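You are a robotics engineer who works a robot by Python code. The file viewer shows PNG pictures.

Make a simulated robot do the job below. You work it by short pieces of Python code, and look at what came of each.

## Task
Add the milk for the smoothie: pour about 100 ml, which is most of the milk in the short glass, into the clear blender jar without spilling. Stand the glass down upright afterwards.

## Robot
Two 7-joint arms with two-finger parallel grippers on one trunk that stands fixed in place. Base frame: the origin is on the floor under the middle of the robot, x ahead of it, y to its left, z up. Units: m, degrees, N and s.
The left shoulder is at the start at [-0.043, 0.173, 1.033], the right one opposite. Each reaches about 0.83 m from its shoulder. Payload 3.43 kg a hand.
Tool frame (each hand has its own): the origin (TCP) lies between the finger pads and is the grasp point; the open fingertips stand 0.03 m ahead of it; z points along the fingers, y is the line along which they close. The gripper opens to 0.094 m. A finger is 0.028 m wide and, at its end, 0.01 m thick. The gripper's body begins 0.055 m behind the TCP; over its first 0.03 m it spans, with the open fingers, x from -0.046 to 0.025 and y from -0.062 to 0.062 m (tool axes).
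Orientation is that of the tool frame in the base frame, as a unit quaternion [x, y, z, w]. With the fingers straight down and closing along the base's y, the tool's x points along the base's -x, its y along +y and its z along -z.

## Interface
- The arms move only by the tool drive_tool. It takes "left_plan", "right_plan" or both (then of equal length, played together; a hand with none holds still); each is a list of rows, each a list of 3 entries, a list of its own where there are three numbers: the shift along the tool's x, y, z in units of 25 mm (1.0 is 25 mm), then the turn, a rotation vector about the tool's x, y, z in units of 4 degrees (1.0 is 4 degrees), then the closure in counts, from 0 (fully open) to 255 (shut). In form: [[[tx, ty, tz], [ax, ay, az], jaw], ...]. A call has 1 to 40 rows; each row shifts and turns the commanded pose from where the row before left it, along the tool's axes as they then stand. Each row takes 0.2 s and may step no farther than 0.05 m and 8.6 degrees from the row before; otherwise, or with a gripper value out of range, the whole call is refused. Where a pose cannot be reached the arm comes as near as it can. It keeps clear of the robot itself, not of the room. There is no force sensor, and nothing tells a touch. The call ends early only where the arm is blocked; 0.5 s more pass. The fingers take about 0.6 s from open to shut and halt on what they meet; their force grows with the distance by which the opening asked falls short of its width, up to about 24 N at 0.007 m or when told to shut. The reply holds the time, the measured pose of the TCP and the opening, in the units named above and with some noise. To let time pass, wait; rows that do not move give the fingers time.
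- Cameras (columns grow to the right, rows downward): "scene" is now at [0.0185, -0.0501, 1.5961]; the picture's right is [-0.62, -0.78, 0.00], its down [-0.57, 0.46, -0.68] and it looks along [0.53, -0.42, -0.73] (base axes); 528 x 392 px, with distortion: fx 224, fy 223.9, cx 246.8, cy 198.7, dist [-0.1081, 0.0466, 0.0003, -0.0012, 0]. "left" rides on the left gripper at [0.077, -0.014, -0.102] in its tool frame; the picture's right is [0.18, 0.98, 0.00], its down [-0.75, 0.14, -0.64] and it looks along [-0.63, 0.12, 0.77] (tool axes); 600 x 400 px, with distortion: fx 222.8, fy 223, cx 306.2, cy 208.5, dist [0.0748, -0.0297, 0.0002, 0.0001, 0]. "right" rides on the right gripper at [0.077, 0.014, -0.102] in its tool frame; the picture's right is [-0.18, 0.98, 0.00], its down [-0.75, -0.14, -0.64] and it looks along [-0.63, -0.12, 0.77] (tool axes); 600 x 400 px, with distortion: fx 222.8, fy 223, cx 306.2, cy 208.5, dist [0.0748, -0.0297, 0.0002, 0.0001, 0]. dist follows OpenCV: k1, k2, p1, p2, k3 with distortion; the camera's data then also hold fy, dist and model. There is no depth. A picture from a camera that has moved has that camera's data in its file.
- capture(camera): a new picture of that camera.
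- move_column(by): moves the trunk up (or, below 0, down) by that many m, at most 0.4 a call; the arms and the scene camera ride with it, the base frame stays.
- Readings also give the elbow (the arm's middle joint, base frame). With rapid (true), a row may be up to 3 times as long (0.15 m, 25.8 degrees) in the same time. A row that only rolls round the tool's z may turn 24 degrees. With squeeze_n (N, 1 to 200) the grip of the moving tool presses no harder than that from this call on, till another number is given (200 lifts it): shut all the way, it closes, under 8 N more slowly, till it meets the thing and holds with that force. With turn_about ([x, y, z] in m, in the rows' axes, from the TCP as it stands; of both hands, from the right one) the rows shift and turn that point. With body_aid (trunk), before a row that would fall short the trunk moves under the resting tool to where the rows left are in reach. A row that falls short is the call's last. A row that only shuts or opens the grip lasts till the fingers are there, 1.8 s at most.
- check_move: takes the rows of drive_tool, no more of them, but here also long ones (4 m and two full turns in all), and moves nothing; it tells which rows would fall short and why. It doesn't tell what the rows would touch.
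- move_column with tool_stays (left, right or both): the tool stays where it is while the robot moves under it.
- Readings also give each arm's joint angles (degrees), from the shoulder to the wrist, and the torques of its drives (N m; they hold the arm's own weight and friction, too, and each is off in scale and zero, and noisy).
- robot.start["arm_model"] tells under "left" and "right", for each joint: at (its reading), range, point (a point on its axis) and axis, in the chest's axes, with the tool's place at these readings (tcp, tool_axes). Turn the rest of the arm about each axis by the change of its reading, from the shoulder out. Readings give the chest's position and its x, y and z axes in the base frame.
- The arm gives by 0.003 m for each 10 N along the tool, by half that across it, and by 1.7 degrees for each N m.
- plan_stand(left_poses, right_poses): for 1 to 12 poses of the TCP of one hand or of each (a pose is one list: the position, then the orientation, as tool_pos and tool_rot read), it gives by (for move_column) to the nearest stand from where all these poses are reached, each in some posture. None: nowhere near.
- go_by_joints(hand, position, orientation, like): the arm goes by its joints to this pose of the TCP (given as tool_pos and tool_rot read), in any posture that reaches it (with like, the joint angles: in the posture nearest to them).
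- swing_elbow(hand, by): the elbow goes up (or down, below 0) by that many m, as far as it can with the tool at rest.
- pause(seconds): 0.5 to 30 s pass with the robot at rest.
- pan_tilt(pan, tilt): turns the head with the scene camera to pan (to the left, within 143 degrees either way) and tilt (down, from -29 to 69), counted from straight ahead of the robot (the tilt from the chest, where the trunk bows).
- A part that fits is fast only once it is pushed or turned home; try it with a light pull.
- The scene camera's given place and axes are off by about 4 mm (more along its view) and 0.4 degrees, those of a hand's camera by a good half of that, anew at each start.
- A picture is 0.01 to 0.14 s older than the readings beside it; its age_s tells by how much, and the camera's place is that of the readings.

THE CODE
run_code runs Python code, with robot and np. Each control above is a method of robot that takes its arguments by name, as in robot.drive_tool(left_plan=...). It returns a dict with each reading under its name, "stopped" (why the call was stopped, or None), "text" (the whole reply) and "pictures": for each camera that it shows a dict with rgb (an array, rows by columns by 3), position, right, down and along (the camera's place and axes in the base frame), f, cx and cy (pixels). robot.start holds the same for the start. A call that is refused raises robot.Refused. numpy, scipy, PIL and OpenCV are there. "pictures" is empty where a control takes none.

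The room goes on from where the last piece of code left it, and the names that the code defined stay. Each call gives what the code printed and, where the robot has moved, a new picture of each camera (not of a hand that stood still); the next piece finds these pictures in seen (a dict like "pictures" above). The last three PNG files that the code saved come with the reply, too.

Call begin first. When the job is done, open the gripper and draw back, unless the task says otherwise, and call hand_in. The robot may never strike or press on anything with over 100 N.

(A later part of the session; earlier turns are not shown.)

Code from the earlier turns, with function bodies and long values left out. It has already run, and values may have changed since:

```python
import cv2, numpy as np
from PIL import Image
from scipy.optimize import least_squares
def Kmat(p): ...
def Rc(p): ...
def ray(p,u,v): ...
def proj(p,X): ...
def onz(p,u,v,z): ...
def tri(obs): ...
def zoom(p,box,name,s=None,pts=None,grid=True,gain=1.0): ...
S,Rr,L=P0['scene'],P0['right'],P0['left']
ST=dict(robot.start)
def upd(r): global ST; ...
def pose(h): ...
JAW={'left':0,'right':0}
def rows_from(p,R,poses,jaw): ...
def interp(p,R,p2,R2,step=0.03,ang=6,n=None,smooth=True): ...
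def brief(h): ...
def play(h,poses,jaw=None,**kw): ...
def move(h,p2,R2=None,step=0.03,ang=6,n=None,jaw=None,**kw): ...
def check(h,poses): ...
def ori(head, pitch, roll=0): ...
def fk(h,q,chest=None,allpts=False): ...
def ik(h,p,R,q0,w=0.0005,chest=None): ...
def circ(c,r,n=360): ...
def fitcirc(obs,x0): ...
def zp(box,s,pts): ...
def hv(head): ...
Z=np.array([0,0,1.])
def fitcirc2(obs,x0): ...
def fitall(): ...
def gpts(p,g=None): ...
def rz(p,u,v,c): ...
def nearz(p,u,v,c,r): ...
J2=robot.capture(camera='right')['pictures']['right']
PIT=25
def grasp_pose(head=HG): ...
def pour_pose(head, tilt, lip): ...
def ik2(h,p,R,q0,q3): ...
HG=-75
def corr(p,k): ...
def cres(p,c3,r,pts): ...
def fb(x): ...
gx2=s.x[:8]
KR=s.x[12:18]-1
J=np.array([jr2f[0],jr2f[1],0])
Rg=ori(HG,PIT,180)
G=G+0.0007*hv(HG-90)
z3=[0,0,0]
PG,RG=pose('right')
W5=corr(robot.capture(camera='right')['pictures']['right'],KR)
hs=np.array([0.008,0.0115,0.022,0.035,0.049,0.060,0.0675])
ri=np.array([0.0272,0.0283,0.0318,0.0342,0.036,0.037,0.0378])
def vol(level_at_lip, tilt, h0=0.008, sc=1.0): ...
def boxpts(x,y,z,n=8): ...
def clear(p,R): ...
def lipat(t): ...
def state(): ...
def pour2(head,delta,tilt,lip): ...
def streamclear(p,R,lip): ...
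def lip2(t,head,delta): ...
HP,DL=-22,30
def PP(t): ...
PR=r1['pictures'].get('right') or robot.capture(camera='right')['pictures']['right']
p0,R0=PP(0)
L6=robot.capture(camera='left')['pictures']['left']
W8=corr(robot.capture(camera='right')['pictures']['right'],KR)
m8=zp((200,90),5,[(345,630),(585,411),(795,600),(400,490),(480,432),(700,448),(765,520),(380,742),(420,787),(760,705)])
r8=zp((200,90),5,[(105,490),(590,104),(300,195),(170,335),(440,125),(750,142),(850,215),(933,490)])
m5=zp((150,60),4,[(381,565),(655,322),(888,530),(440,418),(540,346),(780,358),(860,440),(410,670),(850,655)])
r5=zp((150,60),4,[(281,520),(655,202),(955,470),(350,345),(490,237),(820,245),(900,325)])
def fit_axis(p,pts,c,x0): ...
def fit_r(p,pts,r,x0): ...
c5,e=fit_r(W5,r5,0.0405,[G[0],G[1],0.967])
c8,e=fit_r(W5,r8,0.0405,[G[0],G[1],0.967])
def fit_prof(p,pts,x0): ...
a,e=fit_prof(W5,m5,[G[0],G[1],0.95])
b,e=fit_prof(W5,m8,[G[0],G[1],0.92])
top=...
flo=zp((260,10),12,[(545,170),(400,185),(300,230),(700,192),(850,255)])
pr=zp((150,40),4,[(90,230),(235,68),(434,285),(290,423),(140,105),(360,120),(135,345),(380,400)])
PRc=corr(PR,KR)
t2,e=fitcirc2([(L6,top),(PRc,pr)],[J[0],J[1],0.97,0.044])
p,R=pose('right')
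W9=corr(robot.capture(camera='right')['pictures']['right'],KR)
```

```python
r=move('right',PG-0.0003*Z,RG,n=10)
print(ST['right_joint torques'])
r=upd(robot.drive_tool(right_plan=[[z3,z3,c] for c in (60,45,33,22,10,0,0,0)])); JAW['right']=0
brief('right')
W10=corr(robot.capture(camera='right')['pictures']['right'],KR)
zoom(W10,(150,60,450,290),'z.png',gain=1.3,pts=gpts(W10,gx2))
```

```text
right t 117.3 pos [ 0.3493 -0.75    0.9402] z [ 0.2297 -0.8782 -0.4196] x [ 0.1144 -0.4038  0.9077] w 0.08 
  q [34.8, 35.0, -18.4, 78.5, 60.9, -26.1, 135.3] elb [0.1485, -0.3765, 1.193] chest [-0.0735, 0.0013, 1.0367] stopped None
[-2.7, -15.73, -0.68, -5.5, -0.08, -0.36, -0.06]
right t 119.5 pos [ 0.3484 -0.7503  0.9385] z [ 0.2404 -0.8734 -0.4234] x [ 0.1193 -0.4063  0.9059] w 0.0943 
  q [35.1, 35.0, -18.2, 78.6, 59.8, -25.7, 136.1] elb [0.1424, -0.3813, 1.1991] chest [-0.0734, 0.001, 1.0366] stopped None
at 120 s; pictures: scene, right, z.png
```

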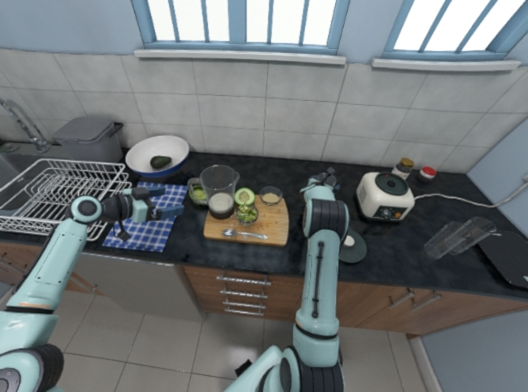

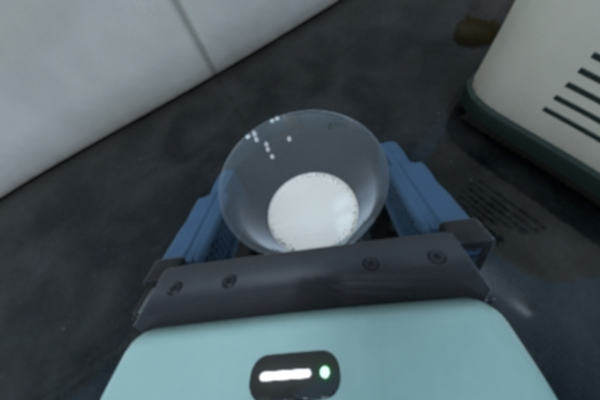

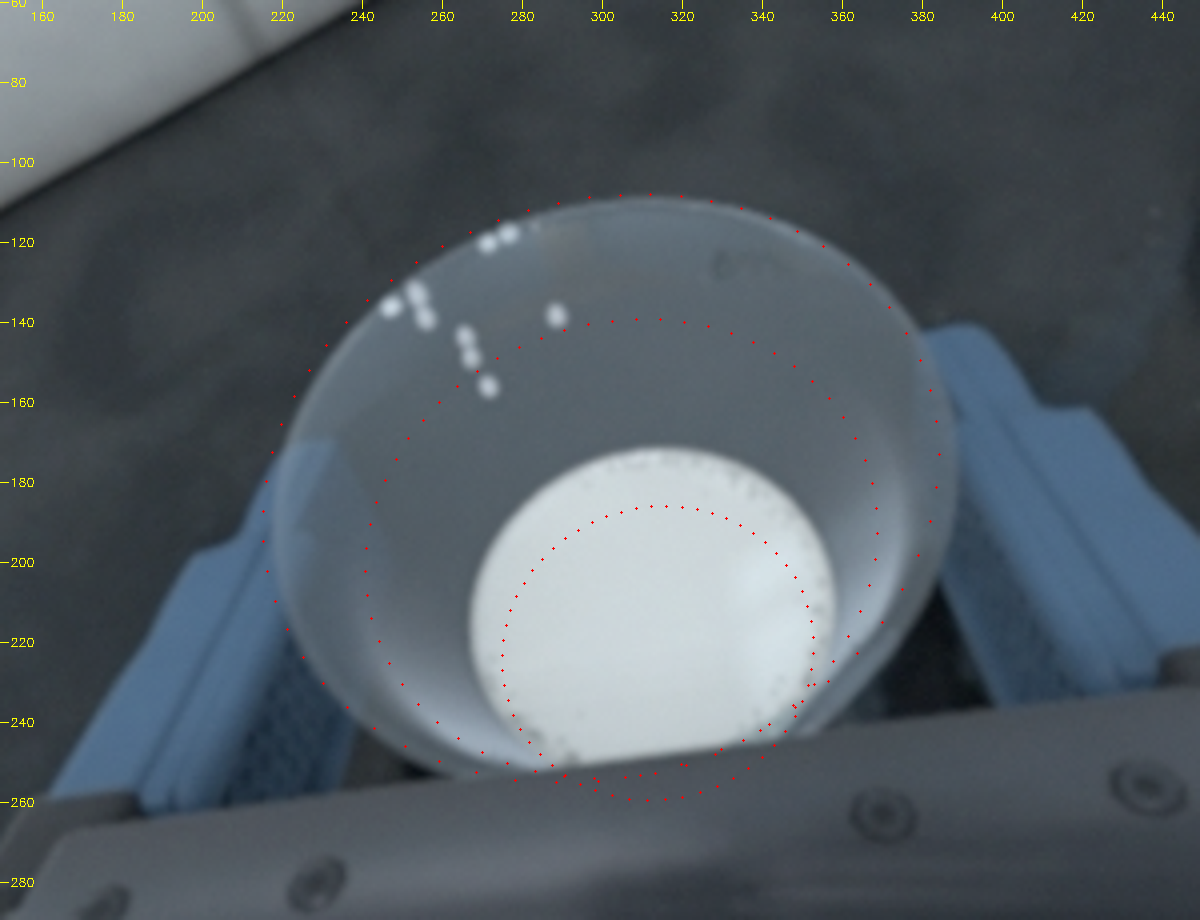

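```python
p,R=pose('right')
r=move('right',p-0.09*hv(HG)+0.025*Z,Rg,n=14)
W11=corr(robot.capture(camera='right')['pictures']['right'],KR)
zoom(W11,(230,30,410,210),'z.png',gain=1.3,pts=gpts(W11,gx2))
r=move('right',G-0.13*hv(HG)+1.2*Z,Rg,n=14)
```

```text
right t 122.7 pos [ 0.3265 -0.6621  0.9641] z [ 0.2356 -0.873  -0.4271] x [ 0.1098 -0.4128  0.9042] w 0.0943 
  q [28.3, 21.5, -15.6, 101.6, 54.8, -38.0, 141.8] elb [0.1124, -0.3471, 1.2583] chest [-0.0734, 0.001, 1.0366] stopped None
right t 125.8 pos [ 0.3152 -0.6286  1.1967] z [ 0.2248 -0.8811 -0.4161] x [ 0.1058 -0.4024  0.9093] w 0.0943 
  q [17.8, -1.5, -11.3, 90.9, 95.3, -45.3, 86.6] elb [0.0118, -0.3, 1.325] chest [-0.0735, 0.001, 1.0366] stopped None
at 126 s; pictures: scene, right, z.png
```

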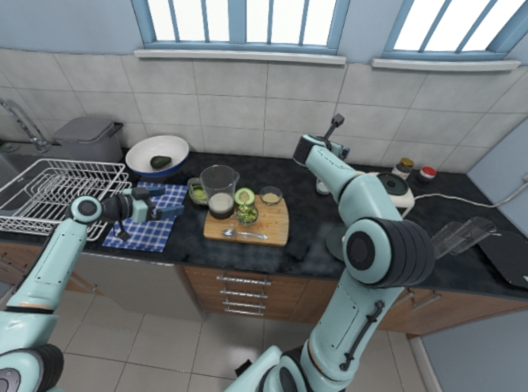

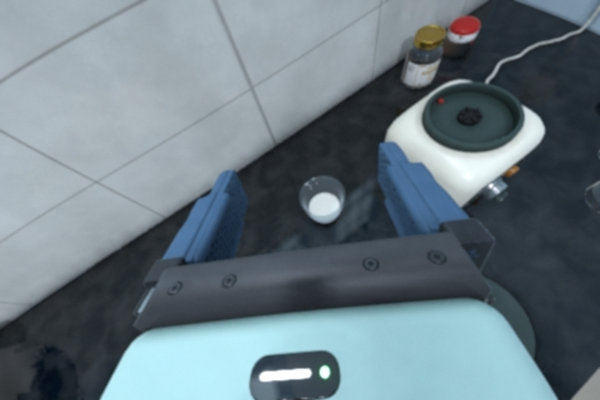

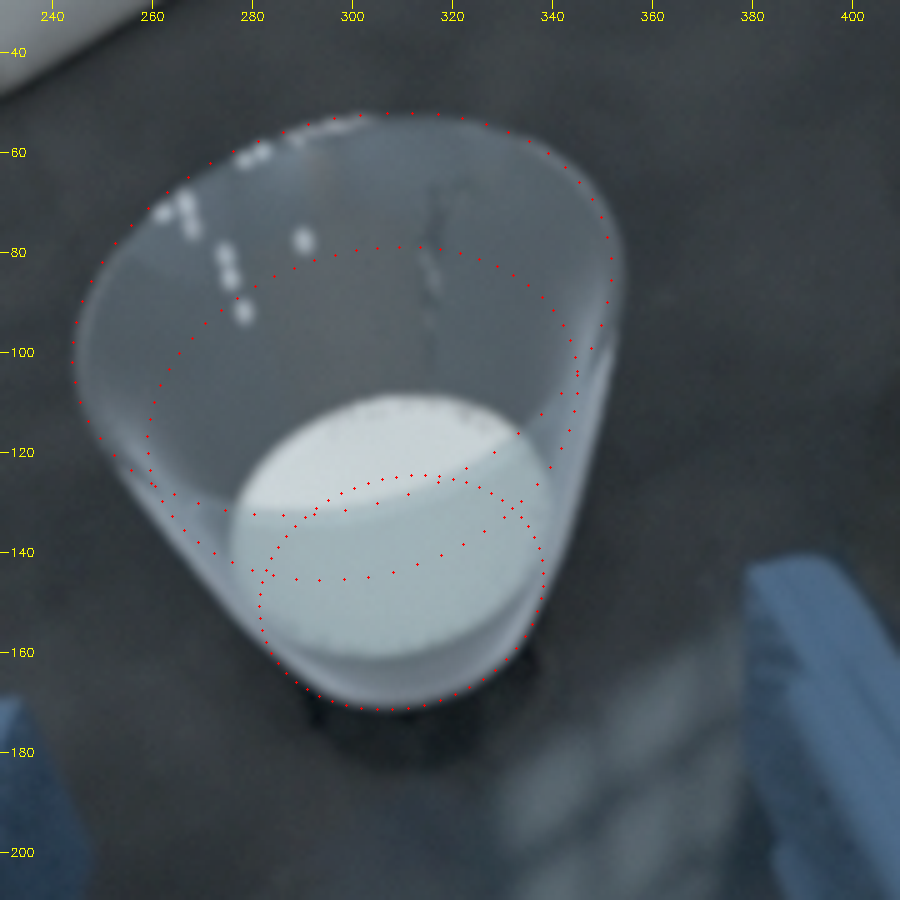

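```python
m11=zp((230,30),5,[(231,545),(415,393),(552,510),(370,657),(300,430),(500,420),(280,632),(480,625)])
x,e=fit_axis(W11,m11,G,[0.92,0.031]);print(x,e,'rest ml',vol(x[0]-0.9675,0))
move('left',[0.45,-0.14,1.20],ori(-70,62))
L7=robot.capture(camera='left')['pictures']['left']
zoom(L7,(130,0,430,220),'z.png',gain=1.1)
move('left',[0.33,0.06,1.25],ori(-45,70))
S2=robot.capture(camera='scene')['pictures']['scene']
a=np.array(Image.fromarray(S['rgb']).crop((170,150,350,270)).resize((900,600),Image.LANCZOS));b=np.array(Image.fromarray(S2['rgb']).crop((170,150,350,270)).resize((900,600),Image.LANCZOS))
Image.fromarray(np.vstack([a,b])).save('z2.png')
```

```text
[0.9218 0.0306] 0.3093587081631909 rest ml 37.57339188693449
left t 128.4 pos [ 0.4491 -0.1395  1.1998] z [ 0.1605 -0.4389 -0.8841] x [-0.2947  0.8336 -0.4673] w 0.094 
  q [-28.0, 50.8, 46.8, 29.5, -43.3, 91.6, -25.8] elb [0.2054, 0.0968, 1.2287] chest [-0.0734, 0.0008, 1.0366] stopped None
left t 131.3 pos [0.3309 0.0596 1.2497] z [ 0.2401 -0.2442 -0.9395] x [-0.6659  0.6628 -0.3424] w 0.094 
  q [7.5, 5.8, 50.3, 78.2, -21.5, 85.9, -8.0] elb [0.0507, 0.2652, 1.3309] chest [-0.0734, 0.001, 1.0368] stopped None
at 131 s; pictures: scene, left, z.png, z2.png
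```

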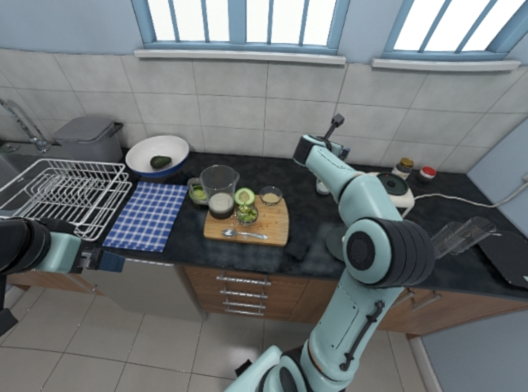

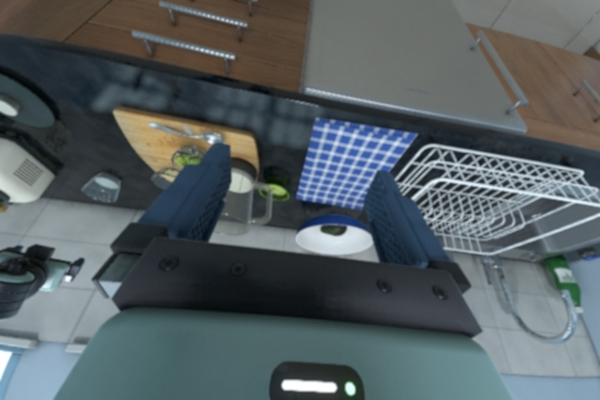

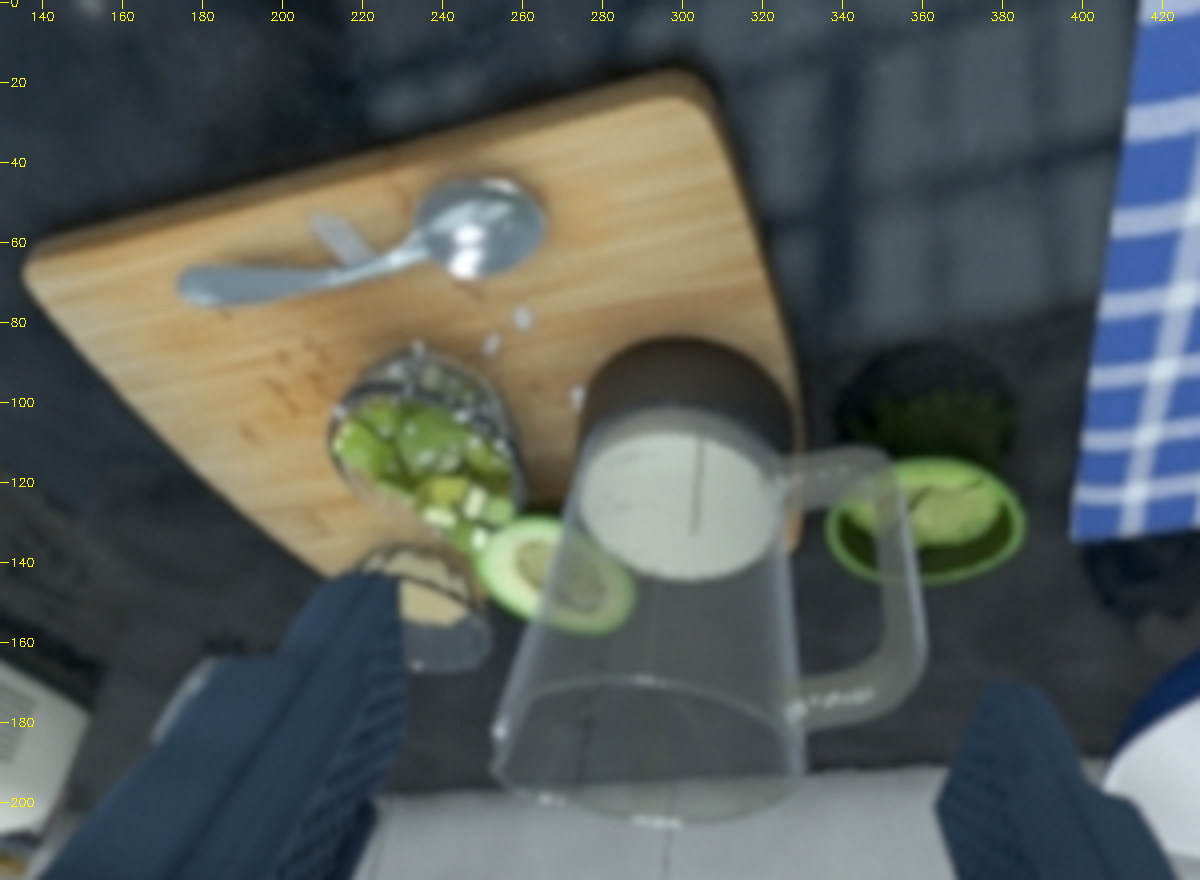

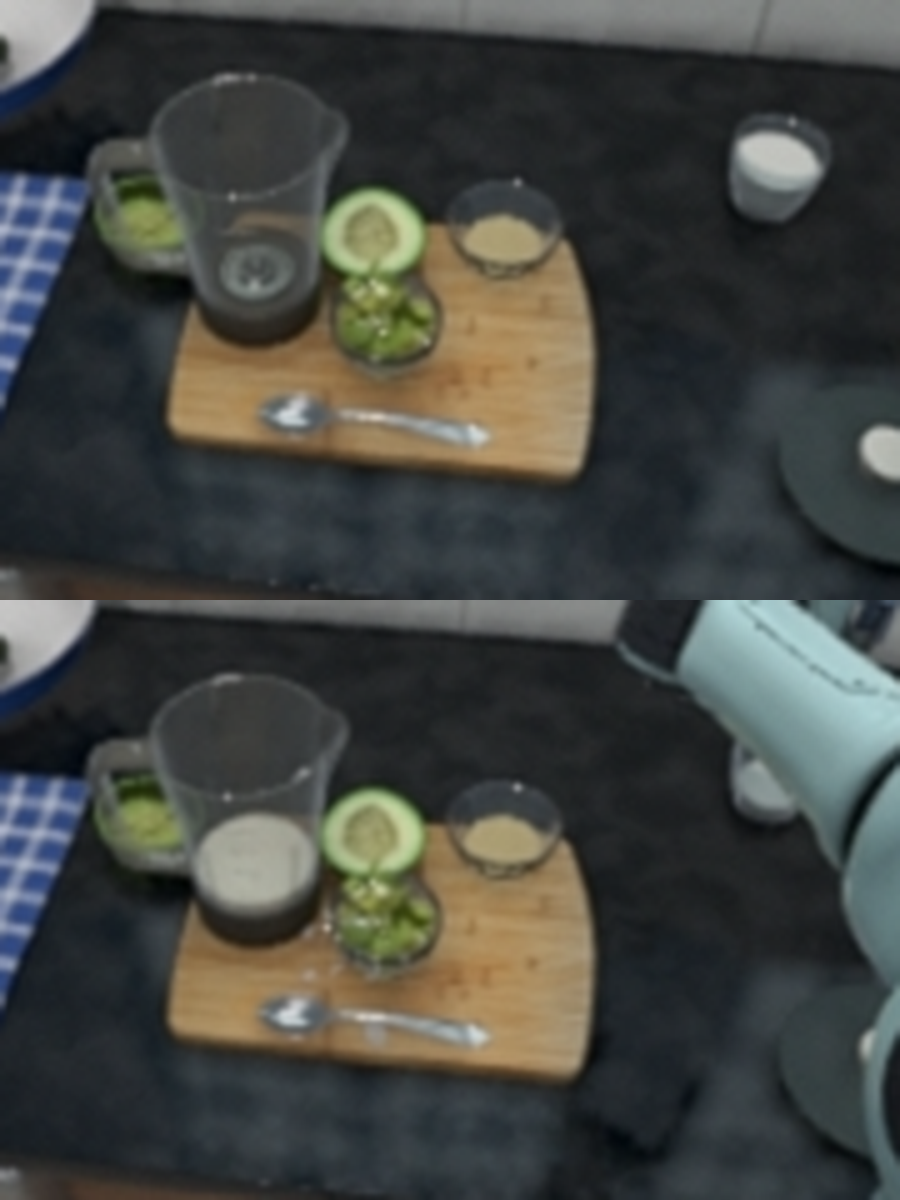

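```python
a=(np.array([0.35,-0.22,1.18]),ori(-45,68)); b=(np.array([0.355,-0.295,1.05]),ori(-45,68))
r=check('left',[a,b])
if 'every row is in reach' in r['text']:
    move('left',*a); move('left',*b)
    L8=robot.capture(camera='left')['pictures']['left']
    zoom(L8,(170,0,490,240),'z.png',gain=1.0)
```

```text
every row is in reach
left t 134.9 pos [ 0.3488 -0.2199  1.1798] z [ 0.2672 -0.2587 -0.9283] x [-0.6584  0.6544 -0.3719] w 0.094 
  q [-36.8, 46.2, 45.0, 53.6, -52.5, 86.5, 22.5] elb [0.1684, 0.0871, 1.2615] chest [-0.0733, 0.0009, 1.0369] stopped None
left t 137.0 pos [ 0.3544 -0.2936  1.0514] z [ 0.2659 -0.27   -0.9254] x [-0.6525  0.6562 -0.379 ] w 0.094 
  q [-37.9, 58.6, 40.9, 58.5, -58.5, 71.7, 30.3] elb [0.1923, 0.0374, 1.2106] chest [-0.0738, 0.001, 1.0361] stopped None
at 137 s; pictures: scene, left, z.png
```

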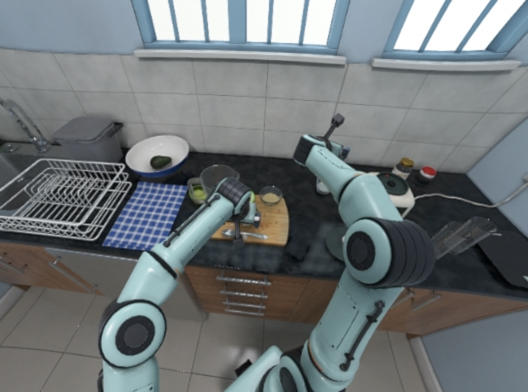

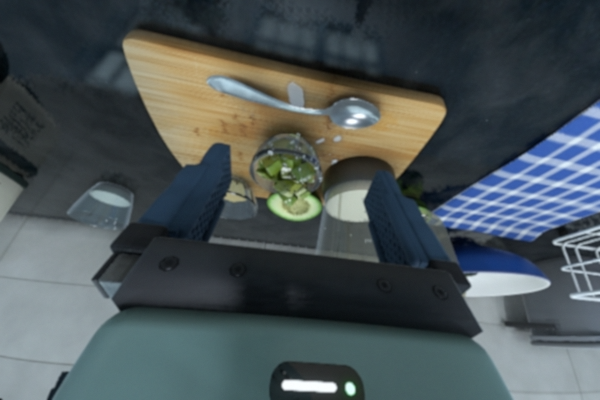

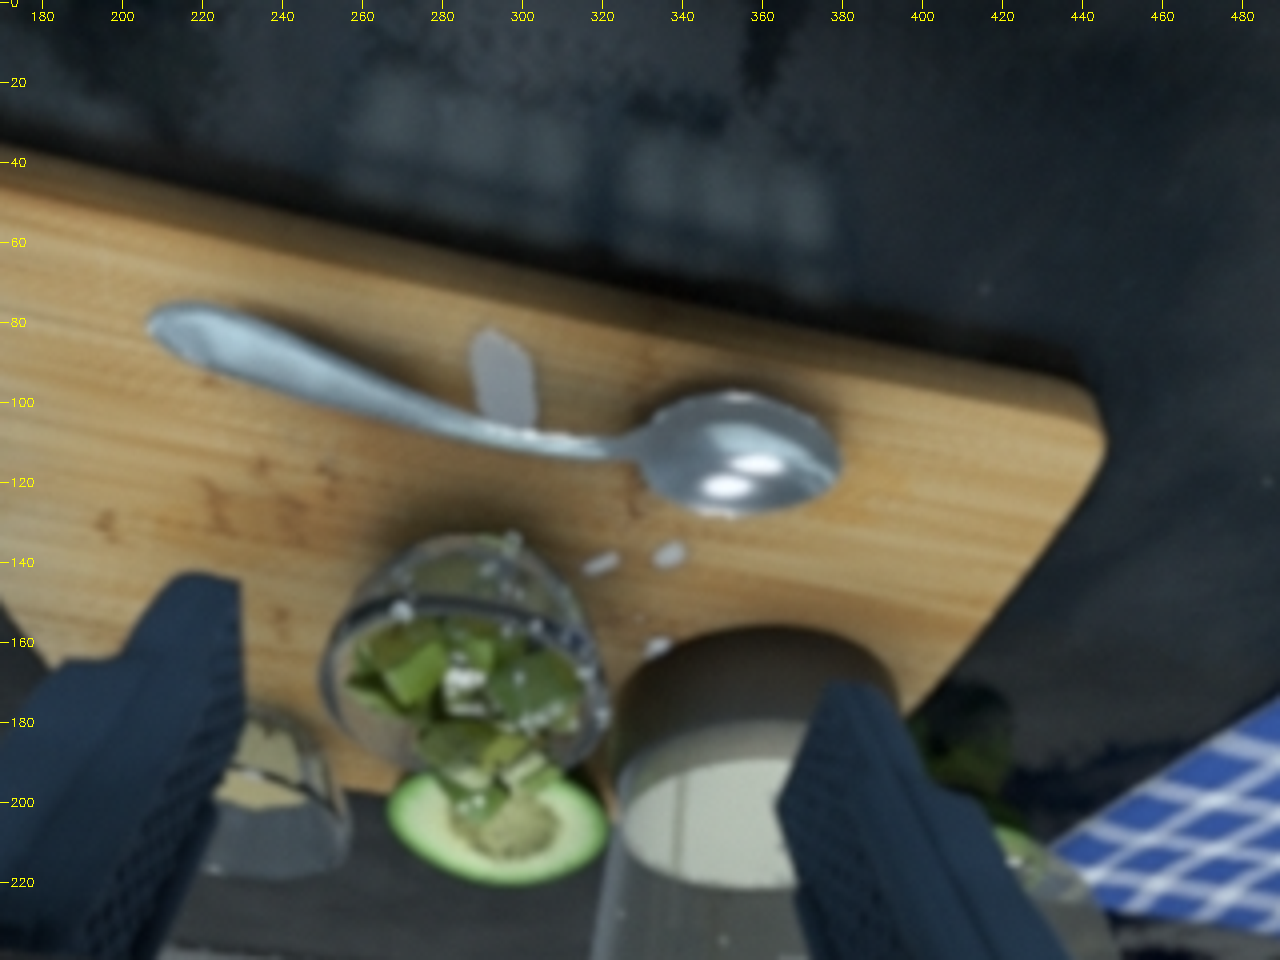

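```python
sp=[onz(L8,*q,0.917) for q in zp((170,0),4,[(490,328),(470,355),(474,405),(500,432),(537,428),(533,360)])]
sp=np.array(sp)[:,:2]; print('spot mm2',round(cv2.contourArea((sp*1000).astype(np.float32)),0),sp.mean(0))
t7=zp((130,0),4,[(582,495),(675,430),(783,512),(690,580),(610,452),(745,452),(620,558),(750,560)])
t8=zp((170,0),4,[(622,820),(760,757),(670,775),(760,888),(660,862)])
t3,e=fitcirc2([(L6,top),(PRc,pr),(L7,t7),(L8,t8)],t2);print('top',t3,np.std(e))
for p,pts,fl in((L6,top[1:2],flo[:1]),(L7,zp((130,0),4,[(675,430)]),zp((130,0),4,[(675,406)])),(L8,zp((170,0),4,[(760,757)]),zp((170,0),4,[(775,719)]))):
    zt=nearz(p,*pts[0],t3,t3[3]); zb=nearz(p,*fl[0],t3,t3[3]-0.002); print(round(zt,4),round(zb,4),'ml',round(np.pi*(t3[3]-0.001)**2*(zt-zb)*1e6,1))
rw=lambda z: np.interp(z,[0.953,1.09],[0.0455,0.0612])
for q in zp((220,30),5,[(450,400),(450,472),(460,538)]):
    z=1.0
    for i in range(8): z=nearz(J2,*q,J,rw(z))
    zz=np.linspace(0.9533,z,50); print('mark z',round(z,4),'model ml',round(np.trapezoid(np.pi*(t3[3]+(zz-t3[2])*0.115)**2,zz)*1e6))
move('left',[0.33,-0.2,1.2],ori(-45,68))
move('left',[0.25,0.13,1.25],ori(-15,85))
move('right',[0.22,-0.56,1.24],ori(-80,35,180))
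```

```text
spot mm2 323.0 [ 0.3701 -0.3308]
top [ 0.5216 -0.3313  0.9688  0.0448] 1.1195527845974929
0.9697 0.9536 ml 97.1
0.9676 0.9528 ml 88.9
0.9661 0.9511 ml 89.8
mark z 1.0103 model ml 384
mark z 1.0346 model ml 582
mark z 1.0559 model ml 774
left t 139.5 pos [ 0.3299 -0.2012  1.1997] z [ 0.2625 -0.2687 -0.9268] x [-0.6536  0.657  -0.3756] w 0.094 
  q [-34.7, 41.8, 47.3, 58.4, -50.8, 87.2, 24.0] elb [0.1613, 0.1059, 1.2715] chest [-0.0736, 0.001, 1.0366] stopped None
left t 143.9 pos [0.2489 0.1298 1.25  ] z [ 0.0844 -0.0171 -0.9963] x [-0.9625  0.2572 -0.0859] w 0.094 
  q [0.0, -6.2, 35.5, 85.1, -18.7, 100.7, 14.9] elb [-0.0107, 0.2654, 1.3421] chest [-0.0734, 0.001, 1.0367] stopped None
right t 145.8 pos [ 0.2215 -0.5588  1.2408] z [ 0.1464 -0.8056 -0.574 ] x [ 0.0985 -0.5656  0.8188] w 0.0943 
  q [13.8, -19.3, -6.3, 98.7, 110.2, -61.8, 72.5] elb [-0.0816, -0.2694, 1.3419] chest [-0.0734, 0.001, 1.0367] stopped None
at 146 s; pictures: scene, right, left
```

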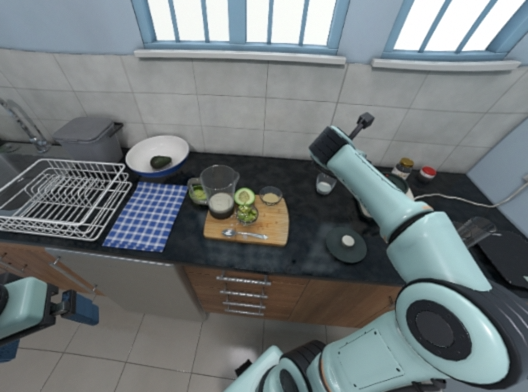

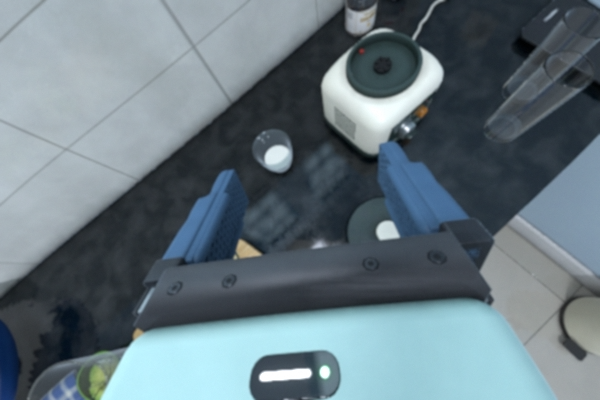

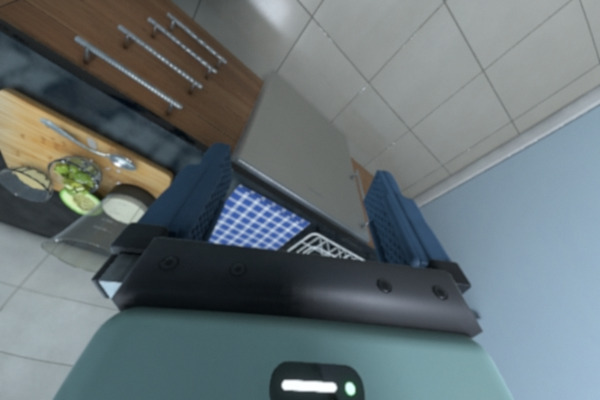

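Request:
hand_in()

```text
Handed in.
```

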